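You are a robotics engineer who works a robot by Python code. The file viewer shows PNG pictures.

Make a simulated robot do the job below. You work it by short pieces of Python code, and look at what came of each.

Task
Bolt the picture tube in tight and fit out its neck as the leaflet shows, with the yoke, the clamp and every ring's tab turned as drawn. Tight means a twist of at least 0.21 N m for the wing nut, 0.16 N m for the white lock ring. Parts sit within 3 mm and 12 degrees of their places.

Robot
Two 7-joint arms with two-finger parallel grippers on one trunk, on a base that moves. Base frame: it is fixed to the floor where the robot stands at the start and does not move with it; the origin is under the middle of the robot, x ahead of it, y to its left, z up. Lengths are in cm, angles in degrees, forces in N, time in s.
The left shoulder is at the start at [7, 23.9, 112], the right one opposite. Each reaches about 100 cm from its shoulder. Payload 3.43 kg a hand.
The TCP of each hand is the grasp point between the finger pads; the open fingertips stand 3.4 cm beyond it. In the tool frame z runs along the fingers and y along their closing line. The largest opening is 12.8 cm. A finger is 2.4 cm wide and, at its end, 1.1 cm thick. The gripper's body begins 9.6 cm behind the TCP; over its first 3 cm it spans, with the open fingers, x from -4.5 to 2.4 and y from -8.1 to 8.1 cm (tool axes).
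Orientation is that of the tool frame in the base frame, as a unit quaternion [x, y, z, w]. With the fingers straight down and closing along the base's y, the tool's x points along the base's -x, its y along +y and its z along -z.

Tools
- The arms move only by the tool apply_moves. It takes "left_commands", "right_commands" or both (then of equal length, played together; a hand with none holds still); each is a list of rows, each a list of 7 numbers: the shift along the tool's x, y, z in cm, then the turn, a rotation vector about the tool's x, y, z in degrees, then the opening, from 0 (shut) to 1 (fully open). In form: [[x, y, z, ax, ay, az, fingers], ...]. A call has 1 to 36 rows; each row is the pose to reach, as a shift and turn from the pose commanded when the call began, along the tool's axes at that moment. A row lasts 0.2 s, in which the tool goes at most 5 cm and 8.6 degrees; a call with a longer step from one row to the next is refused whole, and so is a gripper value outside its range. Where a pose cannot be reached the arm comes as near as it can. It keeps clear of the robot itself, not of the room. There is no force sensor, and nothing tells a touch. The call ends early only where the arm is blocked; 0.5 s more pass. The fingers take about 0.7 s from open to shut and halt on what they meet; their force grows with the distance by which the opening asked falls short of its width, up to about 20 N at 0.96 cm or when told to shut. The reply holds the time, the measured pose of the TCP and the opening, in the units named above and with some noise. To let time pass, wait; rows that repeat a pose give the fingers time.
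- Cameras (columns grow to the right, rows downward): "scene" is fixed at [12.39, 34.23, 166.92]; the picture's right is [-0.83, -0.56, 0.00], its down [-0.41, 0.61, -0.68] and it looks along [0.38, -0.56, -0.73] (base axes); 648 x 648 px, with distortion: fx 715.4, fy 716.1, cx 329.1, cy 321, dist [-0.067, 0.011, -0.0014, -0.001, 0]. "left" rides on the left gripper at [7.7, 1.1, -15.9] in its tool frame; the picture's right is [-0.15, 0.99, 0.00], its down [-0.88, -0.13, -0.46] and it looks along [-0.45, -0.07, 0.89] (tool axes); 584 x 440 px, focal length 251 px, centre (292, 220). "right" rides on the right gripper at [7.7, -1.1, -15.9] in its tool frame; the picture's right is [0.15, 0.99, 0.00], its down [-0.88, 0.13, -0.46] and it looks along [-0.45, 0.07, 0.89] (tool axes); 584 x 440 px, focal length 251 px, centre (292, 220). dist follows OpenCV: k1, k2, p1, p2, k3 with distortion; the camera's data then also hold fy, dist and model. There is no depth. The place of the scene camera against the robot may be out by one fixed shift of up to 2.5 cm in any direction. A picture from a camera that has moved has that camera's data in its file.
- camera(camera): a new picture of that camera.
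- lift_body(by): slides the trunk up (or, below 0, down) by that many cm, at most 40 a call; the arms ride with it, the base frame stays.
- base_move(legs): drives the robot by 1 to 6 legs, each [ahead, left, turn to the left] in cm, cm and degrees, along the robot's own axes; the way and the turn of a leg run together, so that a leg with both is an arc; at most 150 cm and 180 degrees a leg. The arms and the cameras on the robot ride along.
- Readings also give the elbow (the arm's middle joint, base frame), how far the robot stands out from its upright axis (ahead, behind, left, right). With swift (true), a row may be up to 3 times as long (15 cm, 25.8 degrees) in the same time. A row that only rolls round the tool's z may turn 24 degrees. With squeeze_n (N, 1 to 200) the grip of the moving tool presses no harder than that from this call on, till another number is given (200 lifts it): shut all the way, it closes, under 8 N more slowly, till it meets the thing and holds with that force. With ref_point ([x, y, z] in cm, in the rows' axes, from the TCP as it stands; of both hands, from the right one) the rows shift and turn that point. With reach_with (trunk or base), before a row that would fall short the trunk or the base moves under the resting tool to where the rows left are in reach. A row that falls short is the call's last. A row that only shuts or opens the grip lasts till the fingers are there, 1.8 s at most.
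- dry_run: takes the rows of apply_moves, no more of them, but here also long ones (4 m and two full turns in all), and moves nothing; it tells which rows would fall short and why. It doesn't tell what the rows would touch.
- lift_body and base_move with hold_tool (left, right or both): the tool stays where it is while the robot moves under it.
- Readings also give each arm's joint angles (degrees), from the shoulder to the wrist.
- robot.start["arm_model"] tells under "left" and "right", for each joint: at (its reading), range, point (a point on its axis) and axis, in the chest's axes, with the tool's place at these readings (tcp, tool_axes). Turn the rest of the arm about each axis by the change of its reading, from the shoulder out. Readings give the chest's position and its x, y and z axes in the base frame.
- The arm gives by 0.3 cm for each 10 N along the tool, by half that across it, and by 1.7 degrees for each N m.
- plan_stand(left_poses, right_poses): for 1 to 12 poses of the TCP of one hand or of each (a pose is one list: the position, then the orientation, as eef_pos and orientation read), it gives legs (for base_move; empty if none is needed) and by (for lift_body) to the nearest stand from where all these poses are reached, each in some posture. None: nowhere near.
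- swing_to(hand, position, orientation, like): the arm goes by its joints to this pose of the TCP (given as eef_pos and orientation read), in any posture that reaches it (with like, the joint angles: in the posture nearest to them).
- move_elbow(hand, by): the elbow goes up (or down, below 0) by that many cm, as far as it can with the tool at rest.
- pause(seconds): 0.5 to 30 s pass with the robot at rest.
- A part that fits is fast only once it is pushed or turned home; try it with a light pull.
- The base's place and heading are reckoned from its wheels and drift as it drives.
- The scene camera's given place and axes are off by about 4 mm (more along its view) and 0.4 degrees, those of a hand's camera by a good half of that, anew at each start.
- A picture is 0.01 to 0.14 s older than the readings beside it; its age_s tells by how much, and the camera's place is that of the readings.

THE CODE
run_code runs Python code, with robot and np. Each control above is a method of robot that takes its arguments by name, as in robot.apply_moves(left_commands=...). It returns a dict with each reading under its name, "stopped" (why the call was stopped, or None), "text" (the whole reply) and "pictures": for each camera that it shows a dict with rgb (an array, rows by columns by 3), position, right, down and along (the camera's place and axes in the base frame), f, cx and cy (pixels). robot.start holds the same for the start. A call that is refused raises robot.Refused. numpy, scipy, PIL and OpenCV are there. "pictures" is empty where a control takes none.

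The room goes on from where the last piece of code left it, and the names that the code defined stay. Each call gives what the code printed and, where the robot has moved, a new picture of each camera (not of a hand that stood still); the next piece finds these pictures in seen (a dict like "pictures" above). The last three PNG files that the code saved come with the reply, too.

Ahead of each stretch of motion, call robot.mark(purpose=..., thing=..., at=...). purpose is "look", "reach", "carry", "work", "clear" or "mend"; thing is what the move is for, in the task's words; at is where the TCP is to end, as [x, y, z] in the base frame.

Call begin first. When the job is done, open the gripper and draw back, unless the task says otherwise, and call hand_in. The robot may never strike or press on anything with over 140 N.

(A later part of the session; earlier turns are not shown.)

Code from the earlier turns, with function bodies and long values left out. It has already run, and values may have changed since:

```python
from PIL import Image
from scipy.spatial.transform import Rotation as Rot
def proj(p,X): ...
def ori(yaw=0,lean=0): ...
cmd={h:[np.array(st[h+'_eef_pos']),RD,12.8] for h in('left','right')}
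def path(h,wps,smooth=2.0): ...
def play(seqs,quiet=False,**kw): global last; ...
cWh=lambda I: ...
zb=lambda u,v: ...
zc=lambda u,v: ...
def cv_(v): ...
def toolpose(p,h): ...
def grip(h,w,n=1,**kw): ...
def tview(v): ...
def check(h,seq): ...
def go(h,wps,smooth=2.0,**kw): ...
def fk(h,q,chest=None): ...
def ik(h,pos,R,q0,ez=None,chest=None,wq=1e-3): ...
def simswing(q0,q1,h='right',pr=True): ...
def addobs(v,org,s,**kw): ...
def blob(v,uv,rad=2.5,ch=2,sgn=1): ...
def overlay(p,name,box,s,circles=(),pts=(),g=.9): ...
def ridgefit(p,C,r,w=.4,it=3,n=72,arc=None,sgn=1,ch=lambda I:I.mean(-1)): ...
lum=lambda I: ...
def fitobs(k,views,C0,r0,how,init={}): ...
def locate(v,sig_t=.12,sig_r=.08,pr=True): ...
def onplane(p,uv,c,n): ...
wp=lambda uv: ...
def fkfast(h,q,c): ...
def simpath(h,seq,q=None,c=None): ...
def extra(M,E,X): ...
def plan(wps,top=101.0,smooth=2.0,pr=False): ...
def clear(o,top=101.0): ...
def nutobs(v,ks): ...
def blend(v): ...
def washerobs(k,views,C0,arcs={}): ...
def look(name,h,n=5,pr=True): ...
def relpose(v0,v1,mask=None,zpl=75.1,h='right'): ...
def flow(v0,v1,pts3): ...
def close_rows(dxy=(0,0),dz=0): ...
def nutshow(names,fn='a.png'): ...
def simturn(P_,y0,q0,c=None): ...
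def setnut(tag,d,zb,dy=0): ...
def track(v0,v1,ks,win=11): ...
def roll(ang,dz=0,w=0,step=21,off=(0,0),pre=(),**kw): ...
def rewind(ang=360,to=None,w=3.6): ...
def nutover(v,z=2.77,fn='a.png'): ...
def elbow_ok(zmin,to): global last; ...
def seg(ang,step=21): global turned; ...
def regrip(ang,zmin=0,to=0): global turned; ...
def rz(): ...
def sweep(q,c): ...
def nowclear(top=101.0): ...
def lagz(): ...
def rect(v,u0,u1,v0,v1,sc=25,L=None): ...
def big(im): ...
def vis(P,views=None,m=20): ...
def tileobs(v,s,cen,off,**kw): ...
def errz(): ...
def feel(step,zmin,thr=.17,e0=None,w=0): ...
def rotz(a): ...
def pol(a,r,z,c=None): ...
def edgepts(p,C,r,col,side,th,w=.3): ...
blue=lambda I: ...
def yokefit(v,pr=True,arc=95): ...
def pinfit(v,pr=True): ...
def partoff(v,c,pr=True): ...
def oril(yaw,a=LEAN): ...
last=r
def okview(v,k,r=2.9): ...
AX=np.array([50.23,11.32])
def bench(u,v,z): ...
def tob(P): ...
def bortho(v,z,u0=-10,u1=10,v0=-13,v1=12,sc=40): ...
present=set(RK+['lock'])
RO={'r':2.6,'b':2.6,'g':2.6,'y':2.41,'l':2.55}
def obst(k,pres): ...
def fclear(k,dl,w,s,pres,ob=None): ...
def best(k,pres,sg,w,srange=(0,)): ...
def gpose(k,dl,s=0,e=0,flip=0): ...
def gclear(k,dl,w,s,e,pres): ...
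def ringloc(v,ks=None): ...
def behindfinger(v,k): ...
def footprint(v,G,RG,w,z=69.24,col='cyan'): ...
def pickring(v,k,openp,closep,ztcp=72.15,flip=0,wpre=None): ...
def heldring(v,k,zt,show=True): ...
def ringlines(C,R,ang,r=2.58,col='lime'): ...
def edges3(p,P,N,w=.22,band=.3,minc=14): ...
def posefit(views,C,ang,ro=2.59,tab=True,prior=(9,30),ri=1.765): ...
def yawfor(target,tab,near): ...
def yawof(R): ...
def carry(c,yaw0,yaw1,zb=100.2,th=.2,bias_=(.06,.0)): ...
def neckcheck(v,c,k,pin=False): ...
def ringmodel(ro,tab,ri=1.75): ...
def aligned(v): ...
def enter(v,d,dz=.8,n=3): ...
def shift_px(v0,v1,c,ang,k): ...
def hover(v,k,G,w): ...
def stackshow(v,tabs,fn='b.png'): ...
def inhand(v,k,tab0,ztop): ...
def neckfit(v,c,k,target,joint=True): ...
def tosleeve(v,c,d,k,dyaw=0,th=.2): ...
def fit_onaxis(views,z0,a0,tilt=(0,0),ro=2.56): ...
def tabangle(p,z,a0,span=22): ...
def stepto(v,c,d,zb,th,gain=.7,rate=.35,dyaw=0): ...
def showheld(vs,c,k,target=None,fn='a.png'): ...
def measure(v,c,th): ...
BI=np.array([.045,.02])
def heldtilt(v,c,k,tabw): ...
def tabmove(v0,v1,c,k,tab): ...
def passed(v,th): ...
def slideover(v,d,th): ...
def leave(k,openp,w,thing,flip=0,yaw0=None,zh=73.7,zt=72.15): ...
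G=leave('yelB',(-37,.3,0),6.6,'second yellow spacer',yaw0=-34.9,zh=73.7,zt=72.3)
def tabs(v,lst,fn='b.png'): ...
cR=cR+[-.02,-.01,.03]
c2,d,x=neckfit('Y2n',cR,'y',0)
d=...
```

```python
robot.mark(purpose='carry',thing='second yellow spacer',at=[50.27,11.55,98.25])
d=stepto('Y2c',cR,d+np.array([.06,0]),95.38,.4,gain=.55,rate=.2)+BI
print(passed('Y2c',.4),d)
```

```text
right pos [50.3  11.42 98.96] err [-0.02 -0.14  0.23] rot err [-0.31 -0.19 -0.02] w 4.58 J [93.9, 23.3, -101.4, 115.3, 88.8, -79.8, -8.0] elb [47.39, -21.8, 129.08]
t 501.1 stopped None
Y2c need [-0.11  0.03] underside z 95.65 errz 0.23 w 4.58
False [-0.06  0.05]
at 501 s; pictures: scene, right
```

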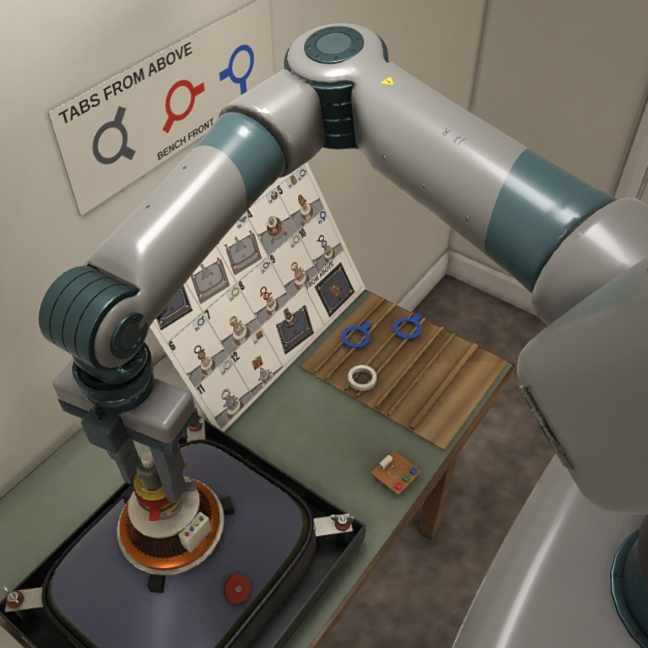

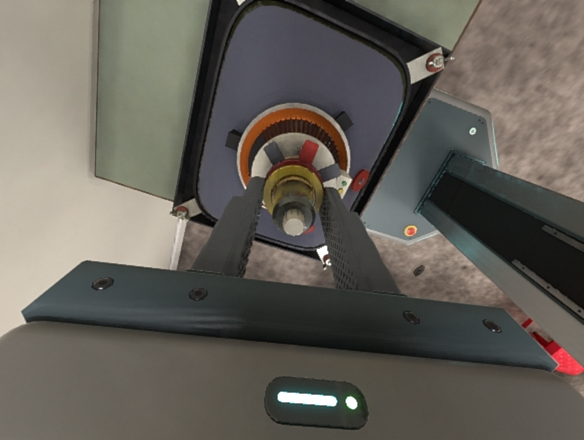

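```python
d=slideover('Y2d',d,.4)
print(passed('Y2d',.4),d)
```

```text
right pos [50.11 11.58 98.64] err [-0.16 -0.02 -0.04] rot err [-0.31 -0.19 -0.02] w 4.58 J [93.8, 23.1, -101.5, 115.6, 88.4, -79.7, -7.6] elb [47.79, -21.86, 128.75]
t 502.1 stopped None
Y2d need [ 0.04 -0.05] underside z 95.39 errz -0.04 w 4.58
True [ 0.09 -0.03]
at 502 s; pictures: scene
```

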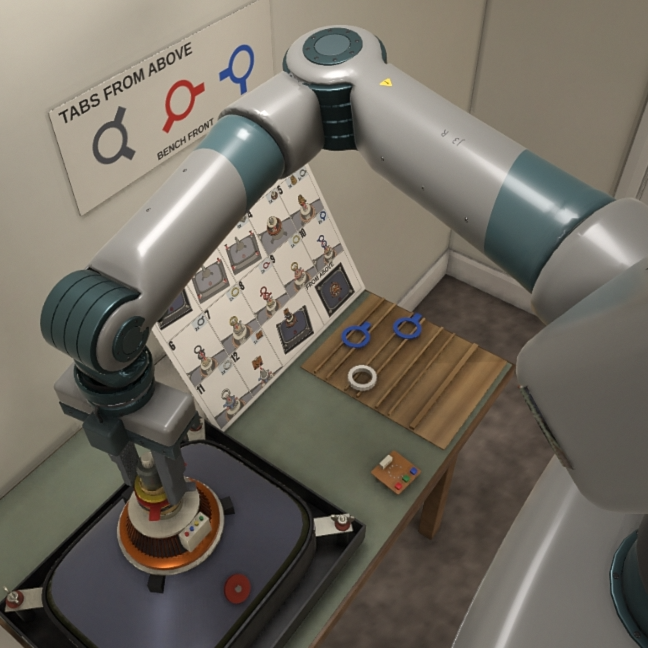

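```python
d=stepto('Y2e',cR,d,94.97,.4,gain=.6,rate=.25)+BI
print(errz())
```

```text
right pos [50.29 11.63 98.29] err [-0.03  0.04 -0.03] rot err [-0.41  0.05 -0.02] w 4.58 J [93.4, 23.0, -101.7, 115.1, 88.2, -79.6, -7.9] elb [47.76, -21.4, 128.33]
t 502.8 stopped None
Y2e need [-0.03 -0.11] underside z 94.95 errz -0.03 w 4.58
-0.03089469273916734
at 503 s; pictures: scene, right
```

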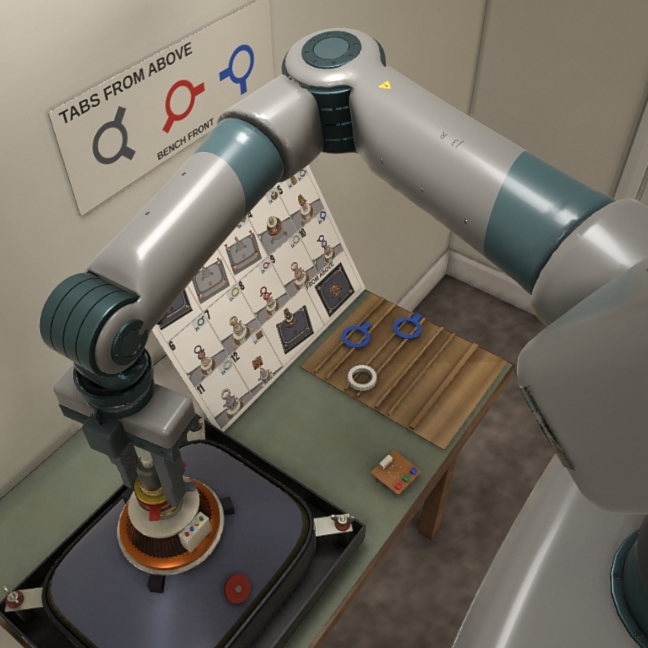

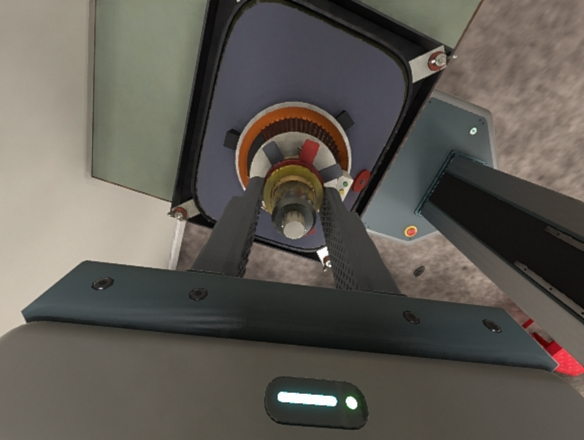

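```python
robot.mark(purpose='clear',thing='second yellow spacer',at=list(cmd['right'][0]))
grip('right',6.3)
look('Y2f','right',5);look('Y2fS','scene',6)
ps=cv_('Y2fS');u=proj(ps,np.r_[AX,95.2])
L=ringlines(np.r_[AX,95.2],Rot.identity(),None,2.39)
a=overlay(ps,None,(u[0]-48,u[1]-40,u[0]+52,u[1]+60),7,[],[],g=.7)
b_=overlay(aligned('Y2f'),None,(222,115,362,255),5,[],L,g=.7)
T=Image.new('RGB',(1400,700));T.paste(a,(0,0));T.paste(b_,(700,0));T.save('a.png')
print(present,RO)
```

```text
right pos [50.26 11.81 98.26] err [-0.06  0.22 -0.06] rot err [-0.5   0.12 -0.02] w 6.32 J [93.4, 22.9, -101.6, 115.0, 88.3, -79.6, -7.9] elb [48.0, -21.41, 128.64]
t 503.5 stopped None
Y2f tool [50.25 11.75 98.23] -cmd [-0.07  0.17 -0.09] rot-cmd [-0.45  0.08 -0.11] w 6.32
{'bluA', 'lock', 'bluB'} {'r': 2.6, 'b': 2.6, 'g': 2.6, 'y': 2.41, 'l': 2.55}
at 504 s; pictures: scene, right, a.png
```

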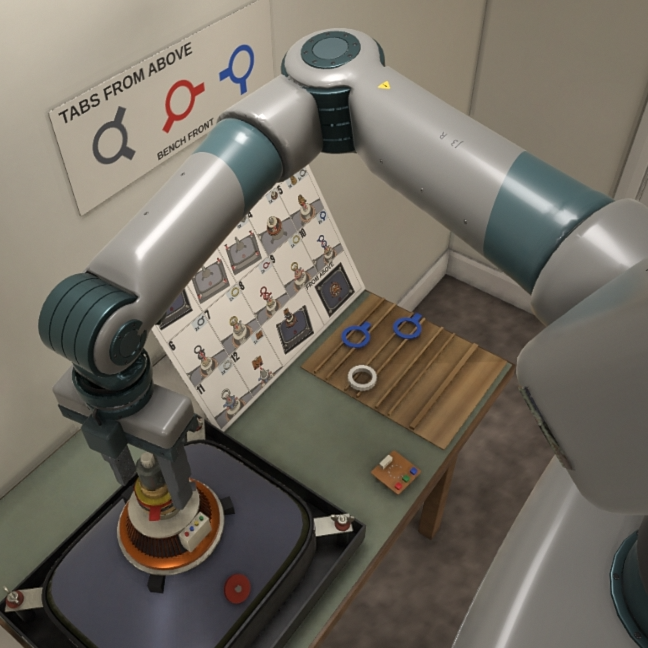

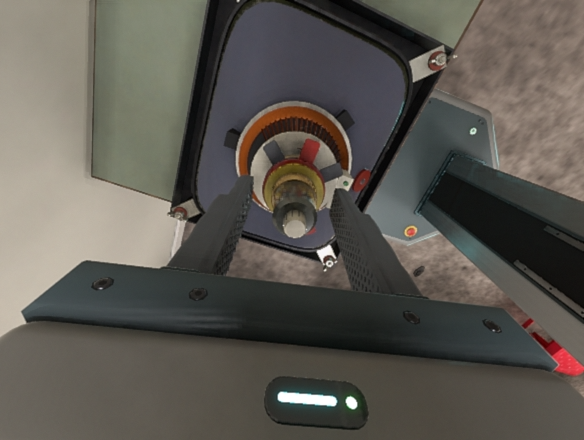

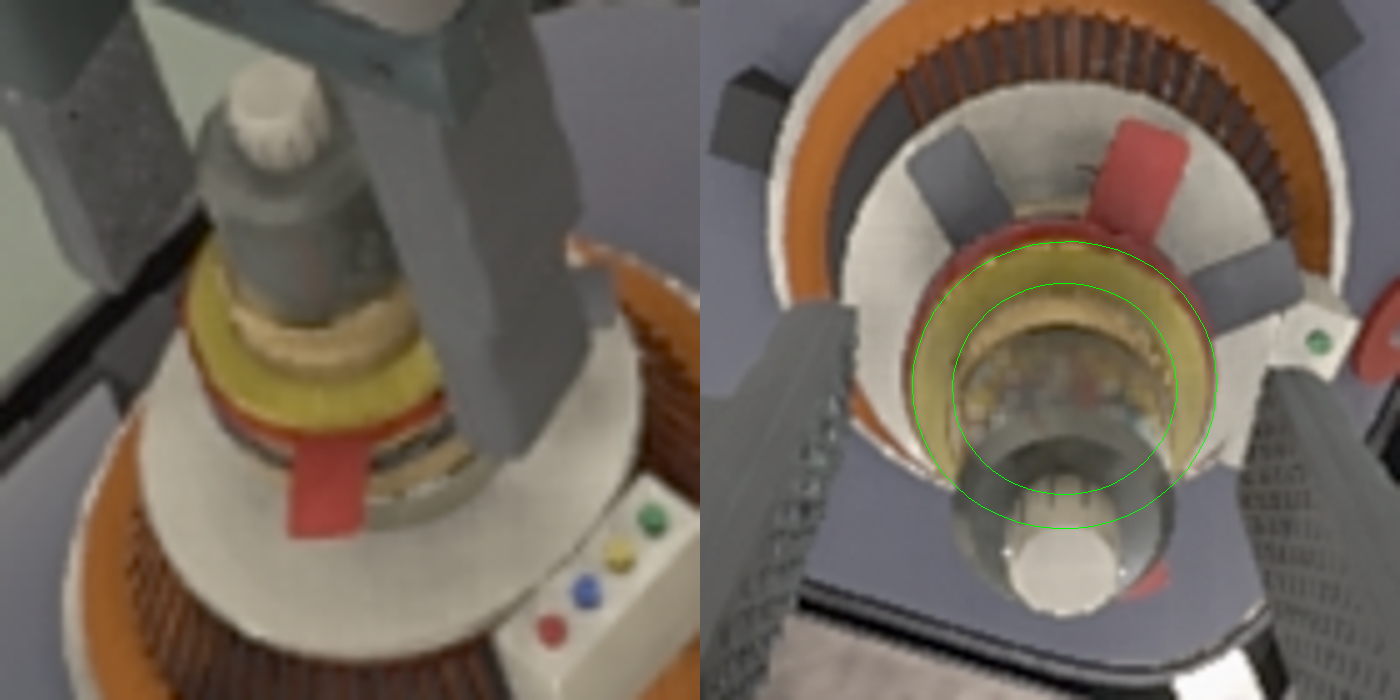

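```python
for k in ('bluA','bluB'):
    for dl in (0,-20,-30,-38,20,30,38):
        print(k,dl,[ (s,list(gclear(k,dl,5.6,s,0,{'bluA','bluB','lock'}-{k}))) for s in (-.6,0,.6)])
```

```text
bluA 0 [(-0.6, [np.float64(3.01), np.float64(0.88)]), (0, [np.float64(2.56), np.float64(0.88)]), (0.6, [np.float64(2.18), np.float64(0.88)])]
bluA -20 [(-0.6, [np.float64(4.22), np.float64(0.5)]), (0, [np.float64(3.63), np.float64(0.71)]), (0.6, [np.float64(3.03), np.float64(0.58)])]
bluA -30 [(-0.6, [np.float64(4.89), np.float64(0.09)]), (0, [np.float64(4.29), np.float64(0.39)]), (0.6, [np.float64(3.69), np.float64(0.12)])]
bluA -38 [(-0.6, [np.float64(5.33), np.float64(-0.22)]), (0, [np.float64(4.73), np.float64(0.04)]), (0.6, [np.float64(4.13), np.float64(-0.21)])]
bluA 20 [(-0.6, [np.float64(2.51), np.float64(0.57)]), (0, [np.float64(2.49), np.float64(0.71)]), (0.6, [np.float64(2.49), np.float64(0.5)])]
bluA 30 [(-0.6, [np.float64(2.54), np.float64(0.11)]), (0, [np.float64(2.54), np.float64(0.39)]), (0.6, [np.float64(2.54), np.float64(0.1)])]
bluA 38 [(-0.6, [np.float64(2.44), np.float64(-0.2)]), (0, [np.float64(2.44), np.float64(0.03)]), (0.6, [np.float64(2.51), np.float64(-0.22)])]
bluB 0 [(-0.6, [np.float64(3.41), np.float64(0.95)]), (0, [np.float64(3.97), np.float64(0.95)]), (0.6, [np.float64(3.42), np.float64(0.95)])]
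bluB -20 [(-0.6, [np.float64(3.52), np.float64(0.57)]), (0, [np.float64(3.13), np.float64(0.78)]), (0.6, [np.float64(2.79), np.float64(0.58)])]
bluB -30 [(-0.6, [np.float64(3.22), np.float64(0.12)]), (0, [np.float64(2.99), np.float64(0.39)]), (0.6, [np.float64(2.81), np.float64(0.09)])]
bluB -38 [(-0.6, [np.float64(3.12), np.float64(-0.21)]), (0, [np.float64(3.03), np.float64(0.04)]), (0.6, [np.float64(3.0), np.float64(-0.22)])]
bluB 20 [(-0.6, [np.float64(2.77), np.float64(0.59)]), (0, [np.float64(3.12), np.float64(0.78)]), (0.6, [np.float64(3.5), np.float64(0.57)])]
bluB 30 [(-0.6, [np.float64(2.78), np.float64(0.1)]), (0, [np.float64(2.96), np.float64(0.39)]), (0.6, [np.float64(3.2), np.float64(0.11)])]
bluB 38 [(-0.6, [np.float64(2.96), np.float64(-0.23)]), (0, [np.float64(3.0), np.float64(0.03)]), (0.6, [np.float64(3.1), np.float64(-0.21)])]
at 504 s; pictures: none, as the robot has not moved
```

```python
G=leave('bluB',(0,0,0),6.1,'lower blue ring',zt=72.2)
if G is not None: hover('B1h','bluB',G,6.1)
```

```text
lowest pass 102.93289574947454
rows 20 min clearance upper/fore/hand [26.5 15.8  1.4] Jmin [  71.   24. -110.   75.   81.  -84.  -72.] Jmax [100.  66. -97. 124.  97. -52.  -9.] end [  71.   61. -110.   75.   90.  -52.  -72.] [ 29. -43. 118.]
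right pos [ 55.32 -39.53  73.74] err [-0.06 -0.06  0.04] rot err [-0.17 -0.16  0.13] w 6.16 J [71.9, 61.8, -110.6, 76.8, 89.0, -52.3, -70.6] elb [28.35, -44.05, 118.22]
t 508.6 stopped None
B1h tool [ 55.31 -39.55  73.78] -cmd [-0.06 -0.08  0.08] rot-cmd [-0.24 -0.18  0.15] w 6.16
B1h tool [ 55.32 -39.58  73.8 ] -cmd [-0.05 -0.11  0.1 ] E [-0.01 -0.01 -0.04  0.    0.   -0.  ] {'bluA': [0.0, -0.0], 'bluB': [-0.0, 0.0]}
to go [ 0.08  0.08 -4.56]
at 509 s; pictures: scene, right, a.png
```

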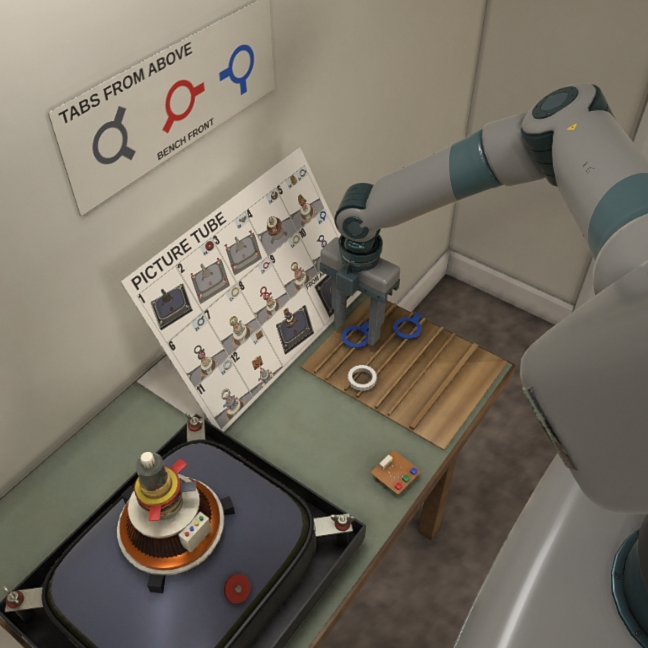

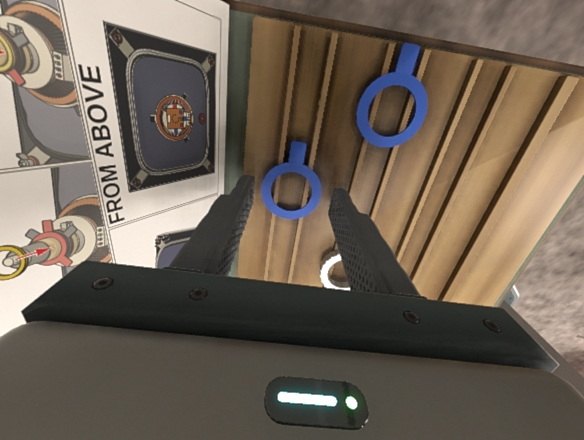

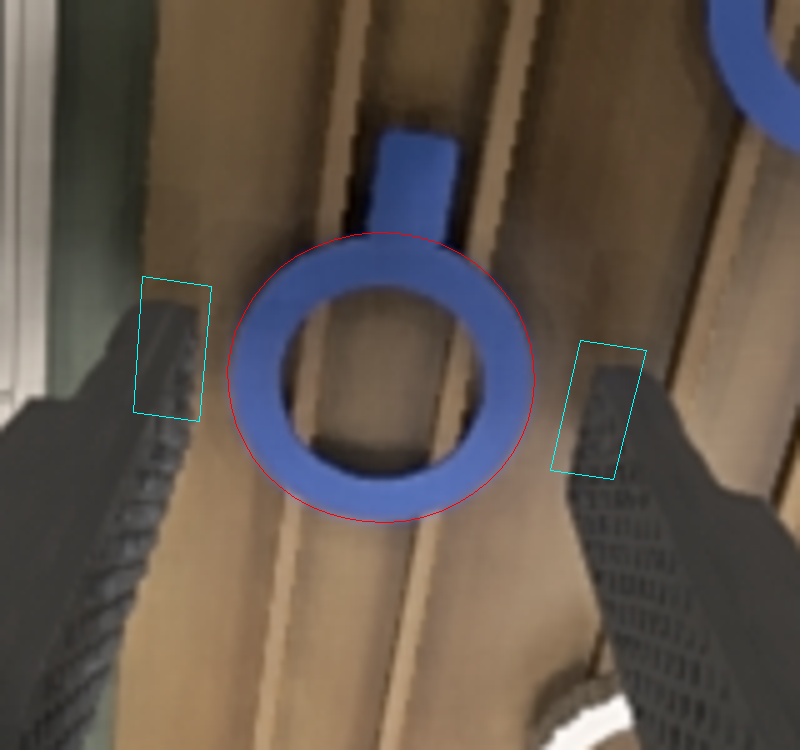

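```python
ok=pickring('B1h','bluB',(0,0,0),(0,0,0),ztcp=72.22)
print(ok,last['right_width'])
if ok:
    cR,tab=inhand('B1g','bluB',180,69.24);print(cR,tab)
p=cv_('B1h');Image.fromarray(np.asarray(p['rgb']).astype('uint8')).crop((95,10,235,200)).resize((980,1330),Image.LANCZOS).rotate(-90,expand=True).save('b.png')
```

```text
right pos [ 55.52 -39.52  72.13] err [ 0.07 -0.1  -0.04] rot err [-0.16  0.    0.13] w 6.16 J [70.0, 60.4, -110.2, 74.7, 89.3, -50.9, -71.2] elb [28.94, -43.57, 117.0]
t 509.5 stopped None
right pos [ 55.54 -39.52  72.12] err [ 0.09 -0.1  -0.05] rot err [-0.16  0.   -0.03] w 4.79 J [69.9, 60.4, -110.2, 74.6, 89.4, -51.0, -71.3] elb [28.94, -43.57, 117.0]
t 510.5 stopped None
True 4.79
B1g tool [ 55.49 -39.46  72.15] -cmd [ 0.04 -0.04 -0.01] rot-cmd [-0.21 -0.06 -0.05] w 4.79
B1g tool [ 55.45 -39.44  72.17] -cmd [ 0.   -0.02  0.  ] E [ 0.04  0.03 -0.   -0.    0.    0.  ] {'bluA': [0.0, 0.0]}
centre [0.07 0.03 2.93] tilt [-0.04 -0.09] tab 180.1 sd [0.01 0.   0.01 0.26 0.3  1.15] n [np.int64(98)]
[0.07 0.03 2.93] 180.1000571034248
at 511 s; pictures: scene, right, a.png, b.png
```

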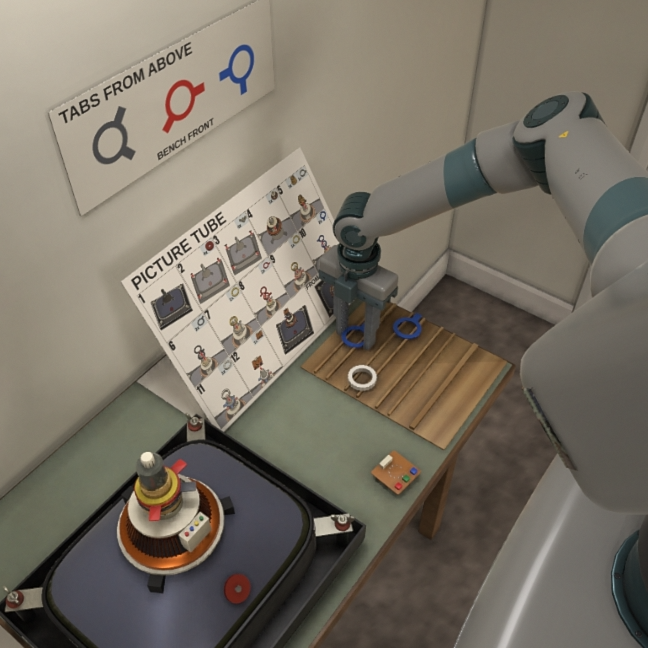

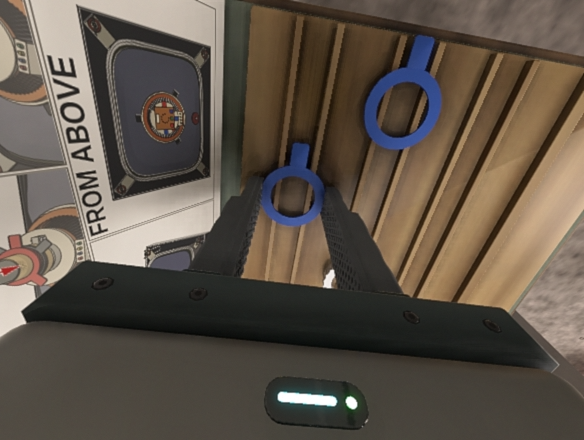

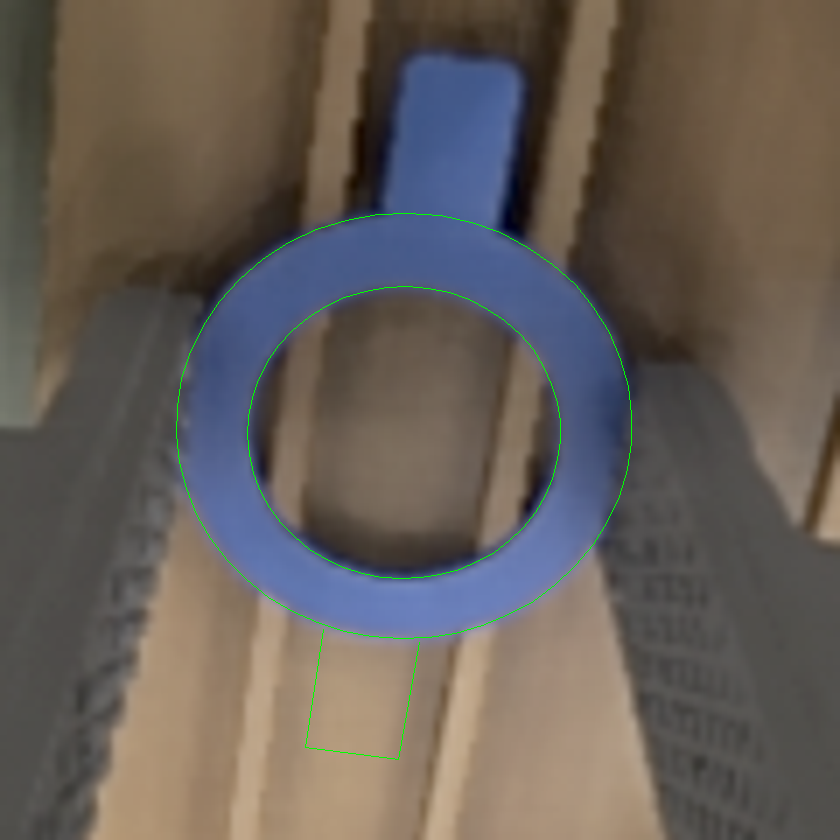

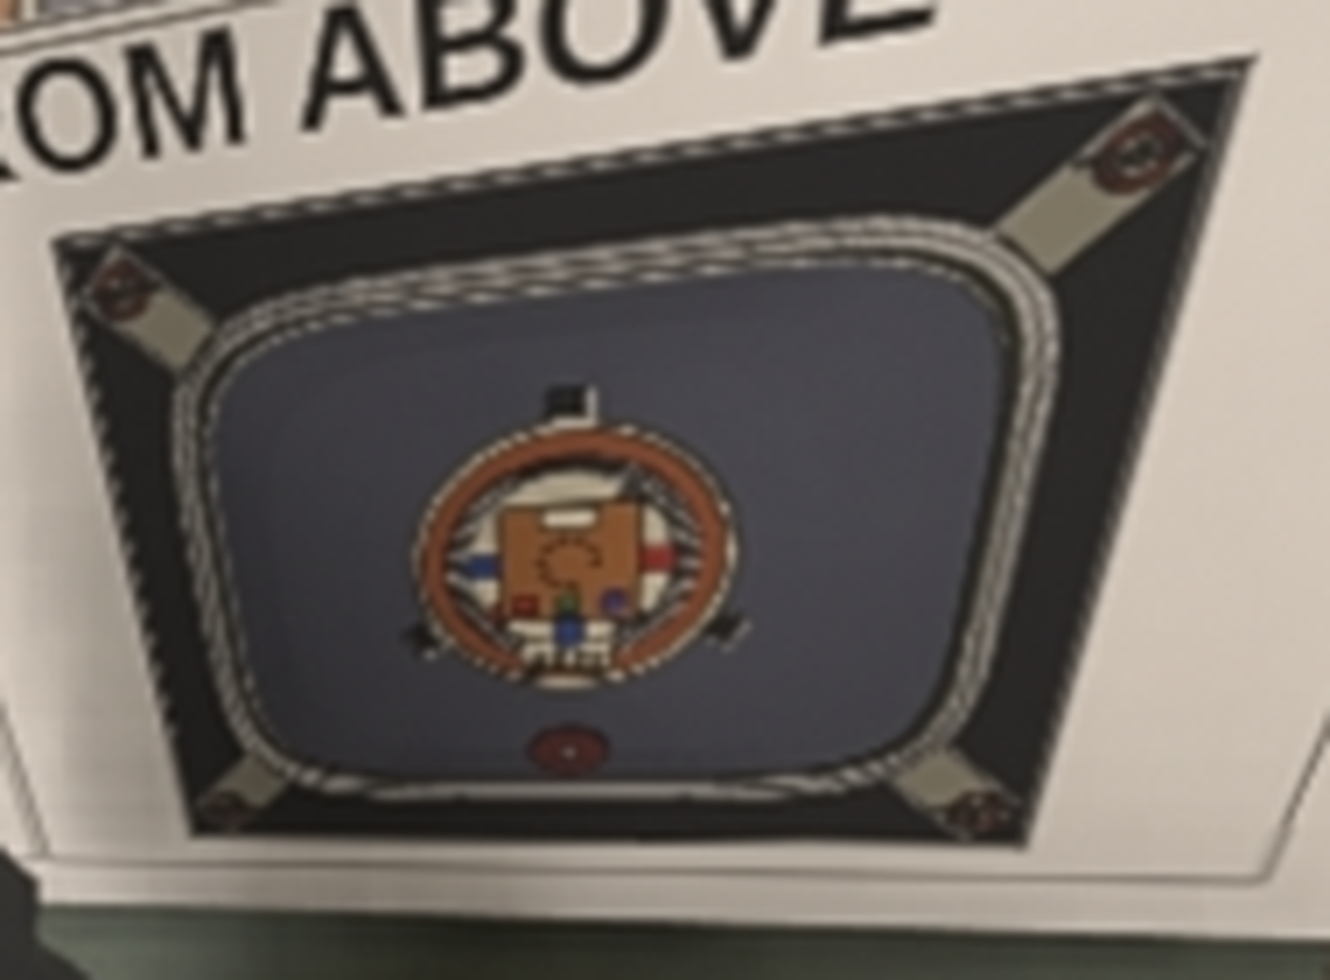

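```python
cR,tab=inhand('B1g','bluB',0,69.24);cR=cR+[-.02,0,.04];print(cR,tab)
y1=yawfor(180,tab,0);print(y1)
if abs(tab)<5:
    robot.mark(purpose='carry',thing='lower blue ring',at=[AX[0],AX[1],98.5])
    r=carry(cR,87.6,y1,zb=100.2,th=.2,bias_=(.12,.05))
    if r is not None:
        c2,d0,x=neckfit('B1n',cR,'b',180)
        d=partoff('B1n',cR)+BI
```

```text
B1g tool [ 55.49 -39.46  72.15] -cmd [ 0.04 -0.04 -0.01] rot-cmd [-0.21 -0.06 -0.05] w 4.79
B1g tool [ 55.45 -39.44  72.17] -cmd [ 0.   -0.02  0.  ] E [ 0.04  0.03 -0.   -0.    0.    0.  ] {'bluA': [0.0, 0.0]}
centre [0.07 0.03 2.93] tilt [-0.01  0.11] tab 0.5 sd [0.01 0.   0.01 0.25 0.3  0.12] n [np.int64(117)]
[0.05 0.03 2.97] 0.5196983461218913
-1.8803016538781145
lowest pass 102.32092333888184
rows 19 min clearance upper/fore/hand [29.3 20.   0.4] Jmin [  70.   24. -110.   75.   82.  -85.  -72.] Jmax [100.  67. -97. 125.  97. -52.  92.] end [ 97.  24. -98. 115.  94. -82.  92.] [ 47. -22. 131.]
right pos [ 50.3   11.39 103.32] err [-0.1   0.05 -0.05] rot err [0.   0.   0.16] w 4.79 J [97.5, 24.2, -98.3, 115.9, 93.6, -82.2, 92.8] elb [47.06, -22.31, 131.6]
t 515.5 stopped None
B1n tool [ 50.32  11.18 103.32] -cmd [-0.08 -0.16 -0.05] rot-cmd [-0.05 -0.12  0.1 ] w 4.79
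centre [ 50.33  11.26 100.34] tilt [0.32 0.12] tab 178.9 sd [0.01 0.01 0.02 0.32 0.2  0.19] n [np.int64(112), np.int64(119)]
in tool [0.05 0.01 2.98] was [0.05 0.03 2.97] need [-0.1   0.06] tab (bench) 181.34099484438408
B1n disc [-0.05 -0.07] r 4.13 e 0.010 n 36
B1n rim [-0.04 -0.08] r 6.43 e 0.009 n 44
B1n need shift [-0.1   0.04] part z 100.35
at 516 s; pictures: scene, right, a.png
```

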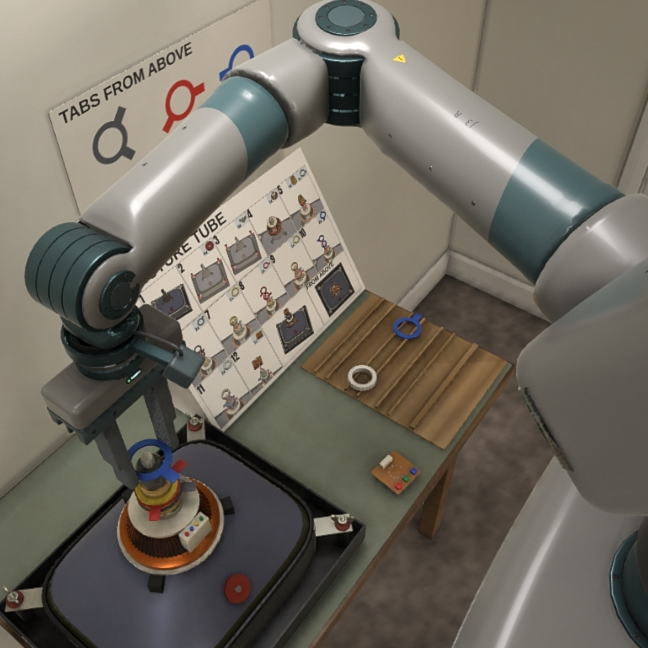

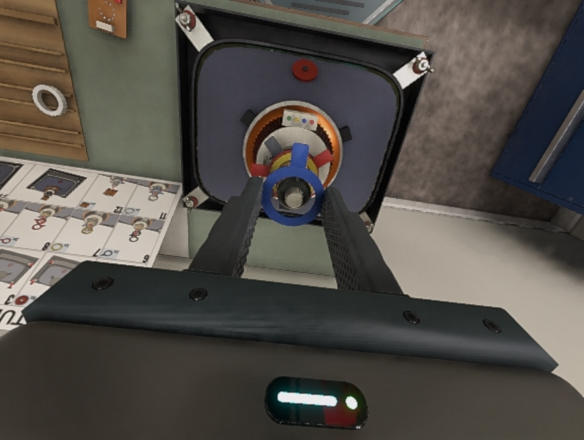

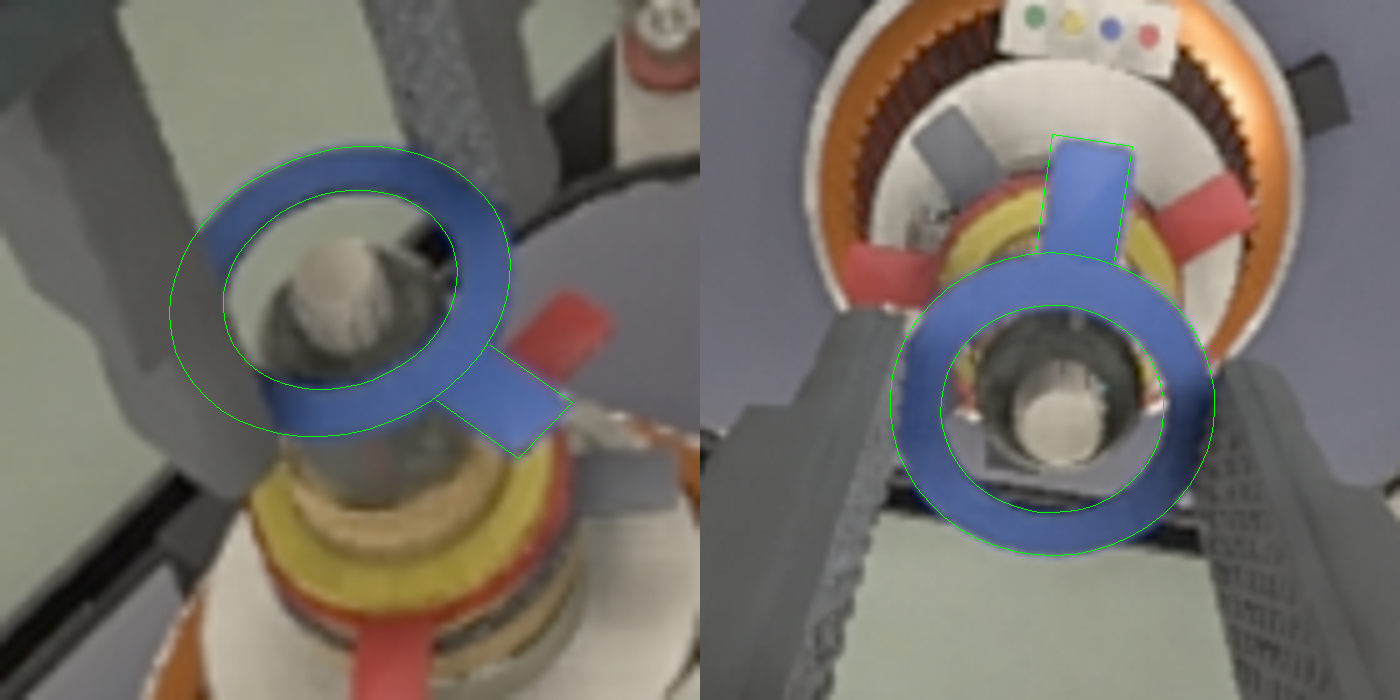

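```python
d=stepto('B1a',cR,d,96.85,.2,gain=.6,rate=.9,dyaw=-.5)+BI
tabmove('B1n','B1a',cR,'b',tab)
print(d)
```

```text
right pos [50.22 11.24 99.94] err [-0.14 -0.13 -0.14] rot err [0.   0.   0.09] w 4.79 J [94.9, 23.7, -100.9, 115.7, 89.9, -80.0, 93.8] elb [47.29, -22.22, 129.83]
t 516.8 stopped None
B1a need [-0.08  0.01] underside z 96.76 errz -0.14 w 4.79
tab end moved [-0.    0.01]
[-0.03  0.03]
at 517 s; pictures: scene, right
```

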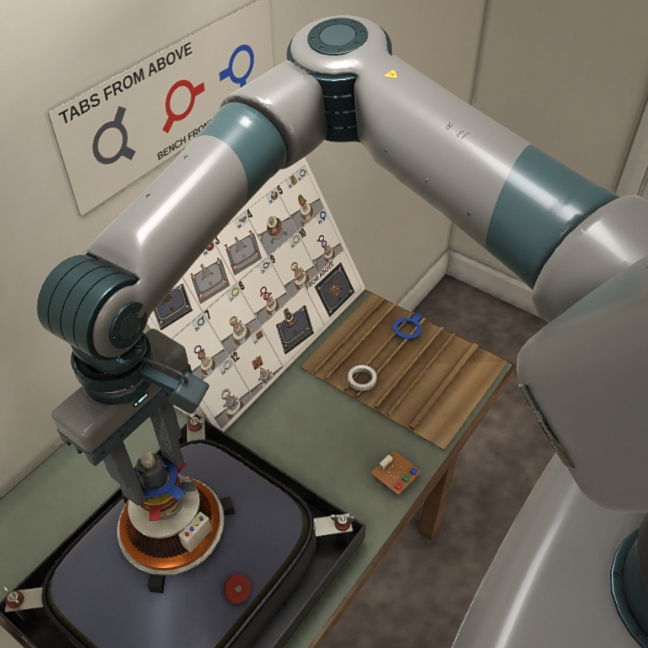

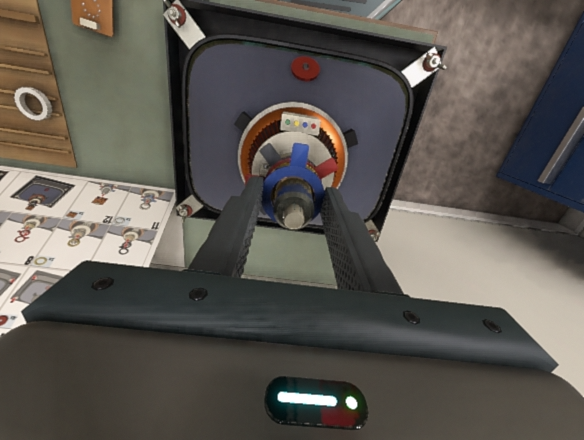

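```python
d=stepto('B1b',cR,d,95.88,.2,gain=.5,rate=.4)+BI
tabmove('B1n','B1b',cR,'b',tab)
print(d)
```

```text
right pos [50.2  11.34 98.87] err [-0.15 -0.05 -0.24] rot err [-0.11  0.    0.09] w 4.79 J [94.0, 23.6, -101.4, 115.6, 88.9, -79.5, 93.9] elb [47.52, -22.14, 128.95]
t 517.9 stopped None
B1b need [-0.09  0.03] underside z 95.76 errz -0.24 w 4.79
tab end moved [-0.01  0.01]
[-0.04  0.05]
at 518 s; pictures: scene, right
```

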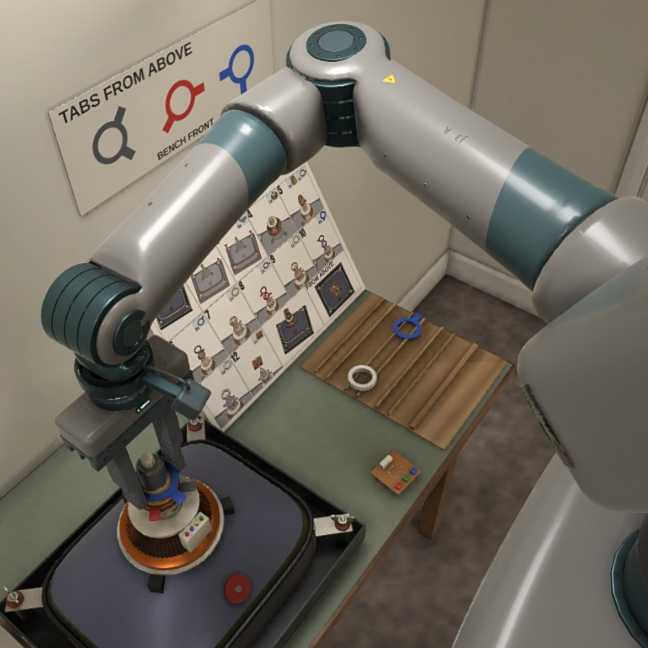

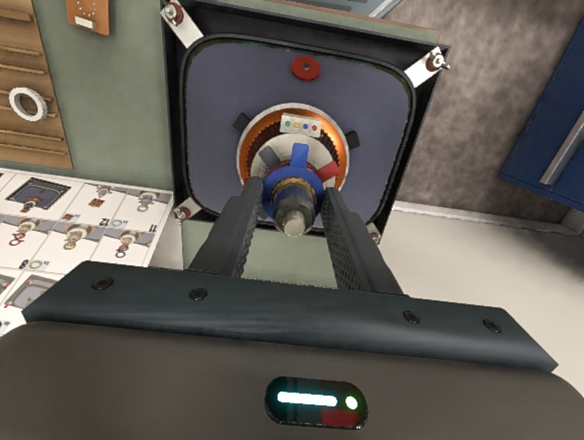

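```python
d=stepto('B1c',cR,d,95.42,.2,gain=.6,rate=.2)+BI
tabmove('B1n','B1c',cR,'b',tab)
print(passed('B1c',.2),d)
```

```text
right pos [50.22 11.43 98.76] err [-0.1   0.02  0.11] rot err [-0.12 -0.23  0.09] w 4.79 J [93.9, 23.4, -101.5, 115.5, 88.5, -79.5, 94.2] elb [47.29, -21.77, 128.75]
t 518.7 stopped None
B1c need [-0.06 -0.11] underside z 95.68 errz 0.11 w 4.79
tab end moved [-0.    0.01]
False [-0.01 -0.09]
at 519 s; pictures: scene
```

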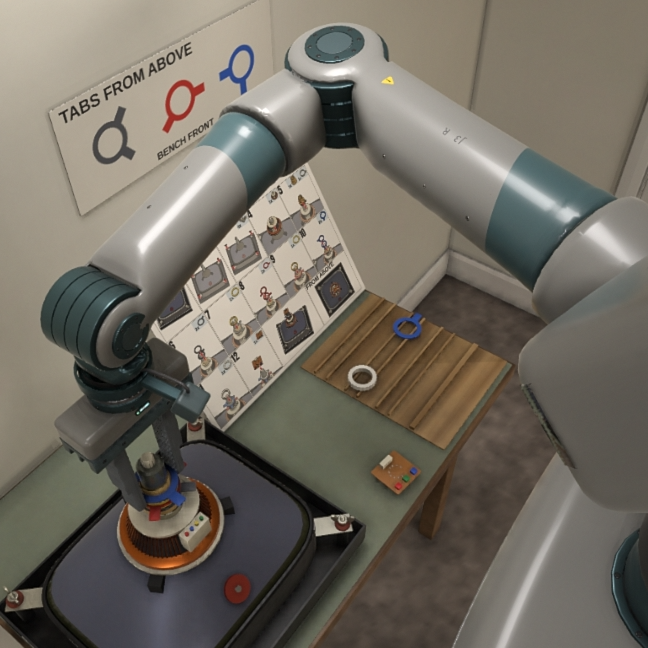

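```python
d=slideover('B1d',d,.2)
tabmove('B1n','B1d',cR,'b',tab)
print(passed('B1d',.2),d)
```

```text
right pos [50.14 11.44 98.78] err [-0.17  0.1   0.18] rot err [-0.   -0.23  0.2 ] w 4.79 J [93.8, 23.6, -101.5, 115.7, 88.4, -79.4, 94.1] elb [47.57, -22.17, 128.54]
t 519.5 stopped None
B1d need [-0.04 -0.04] underside z 95.65 errz 0.18 w 4.79
tab end moved [-0.    0.01]
False [ 0.01 -0.02]
at 520 s; pictures: scene
```

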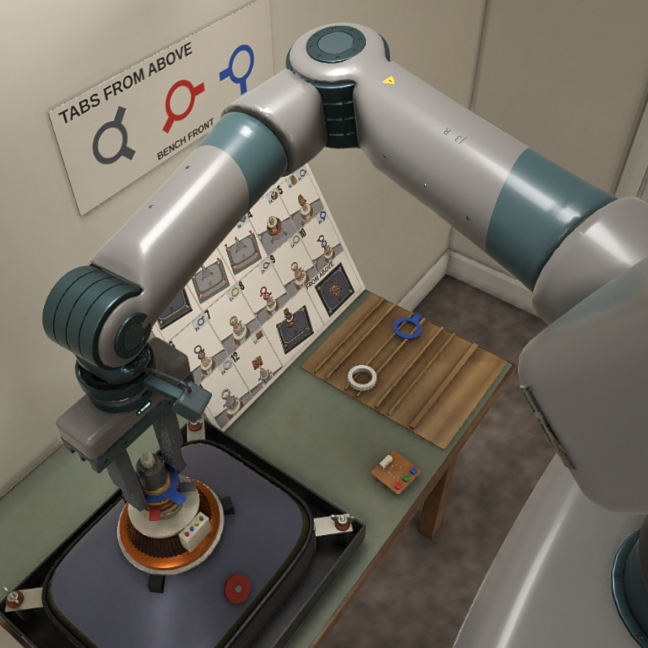

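```python
showheld(['B1b','B1c','B1d'],cR,'b',180)
for v in ['B1b','B1c','B1d']:
    t,R=toolpose(cv_(v),'right');print(v,t, R.apply([0,0,1]))
print(cmd['right'][0])
```

```text
B1b [50.15 11.21 98.94] [-0. -0. -1.]
B1c [50.2  11.33 98.85] [ 0. -0. -1.]
B1d [50.15 11.33 98.82] [ 0.  0. -1.]
[50.31 11.34 98.6 ]
at 520 s; pictures: a.png
```

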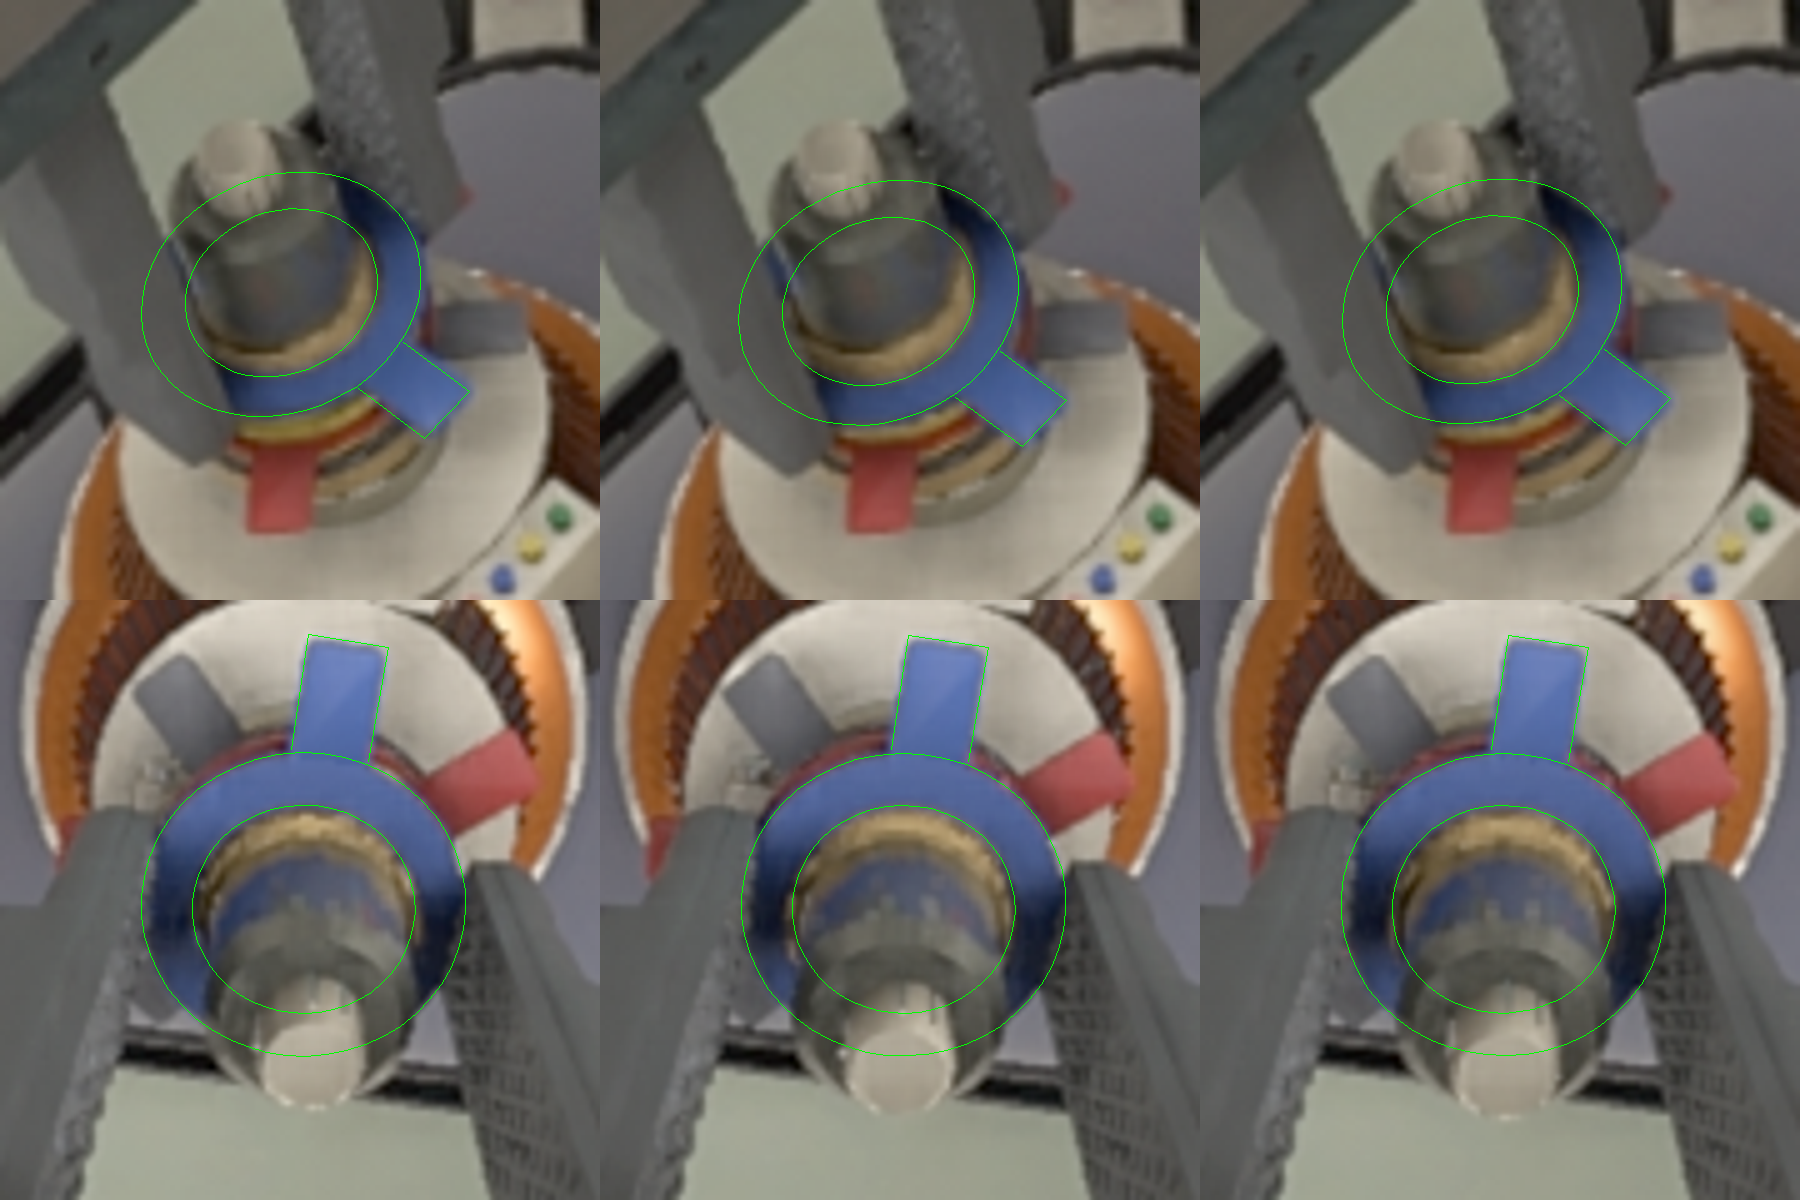

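```python
p0,R0,_=cmd['right'];u=np.array([0.0,-.075,0])
play({'right':[(p0+u*.5+[0,0,.13],R0,0),(p0+u*1.1+[0,0,.1],R0,0),(p0+u*.9,R0,0)]})
d=measure('B1e',cR,.2)+BI
tabmove('B1n','B1e',cR,'b',tab)
print(passed('B1e',.2),d)
```

```text
right pos [50.32 11.32 98.58] err [ 0.01  0.05 -0.02] rot err [-0.   -0.11  0.2 ] w 4.79 J [93.6, 23.6, -101.6, 115.7, 88.3, -79.4, 94.1] elb [47.49, -21.91, 128.55]
t 520.4 stopped None
B1e need [-0.03  0.03] underside z 95.47 errz -0.02 w 4.79
tab end moved [-0.    0.01]
True [0.02 0.05]
at 520 s; pictures: scene
```

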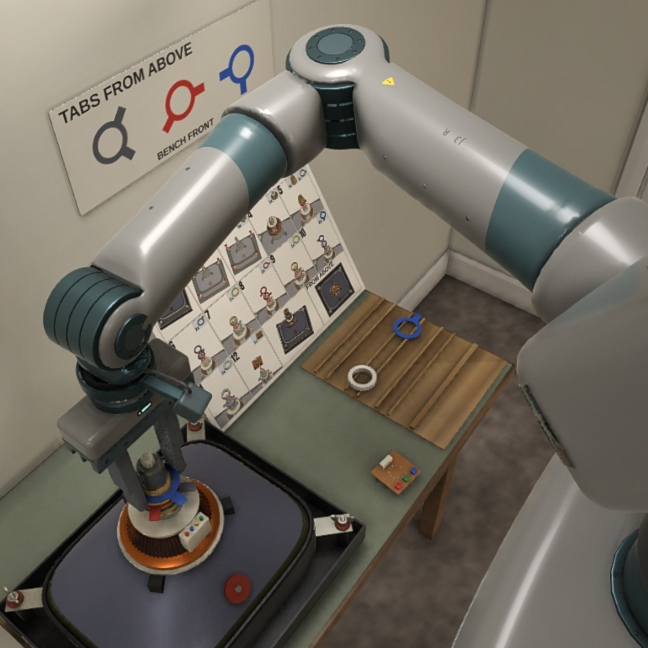

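```python
d=stepto('B1f',cR,d,95.18,.2,gain=.4,rate=.2)+BI
mv=tabmove('B1n','B1f',cR,'b',tab)
if errz()<.15 and np.abs(mv).max()<.08:
    robot.mark(purpose='clear',thing='lower blue ring',at=list(cmd['right'][0]))
    grip('right',6.3)
    look('B1r','right',5);look('B1rS','scene',6)
    ph=aligned('B1r');print(tabangle(ph,95.4,180),tabangle(cv_('B1rS'),95.4,180))
    L=ringlines(np.r_[AX,95.4],Rot.identity(),180-2.4,2.56)
    T=Image.new('RGB',(1400,700));T.paste(overlay(cv_('B1rS'),None,(108,432,208,532),7,[],L,g=.7),(0,0));T.paste(overlay(ph,None,(222,115,362,255),5,[],L,g=.7),(700,0));T.save('a.png')
```

```text
right pos [50.32 11.32 98.56] err [-0.    0.03  0.15] rot err [ 0.11 -0.12  0.2 ] w 4.79 J [93.6, 23.7, -101.6, 115.7, 88.2, -79.3, 94.1] elb [47.49, -21.91, 128.55]
t 520.8 stopped None
B1f need [-0.03  0.03] underside z 95.45 errz 0.15 w 4.79
tab end moved [-0.    0.01]
right pos [50.2  11.36 98.32] err [-0.12  0.07 -0.09] rot err [ 0.11 -0.12  0.09] w 6.28 J [93.4, 23.7, -101.7, 115.7, 88.0, -79.2, 94.2] elb [47.57, -22.04, 128.51]
t 521.4 stopped None
B1r tool [50.13 11.2  98.31] -cmd [-0.19 -0.09 -0.11] rot-cmd [ 0.05 -0.15  0.06] w 6.28
[181.2 181.2 181.2] [181.8 181.5 181.5]
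at 521 s; pictures: scene, right, a.png
```

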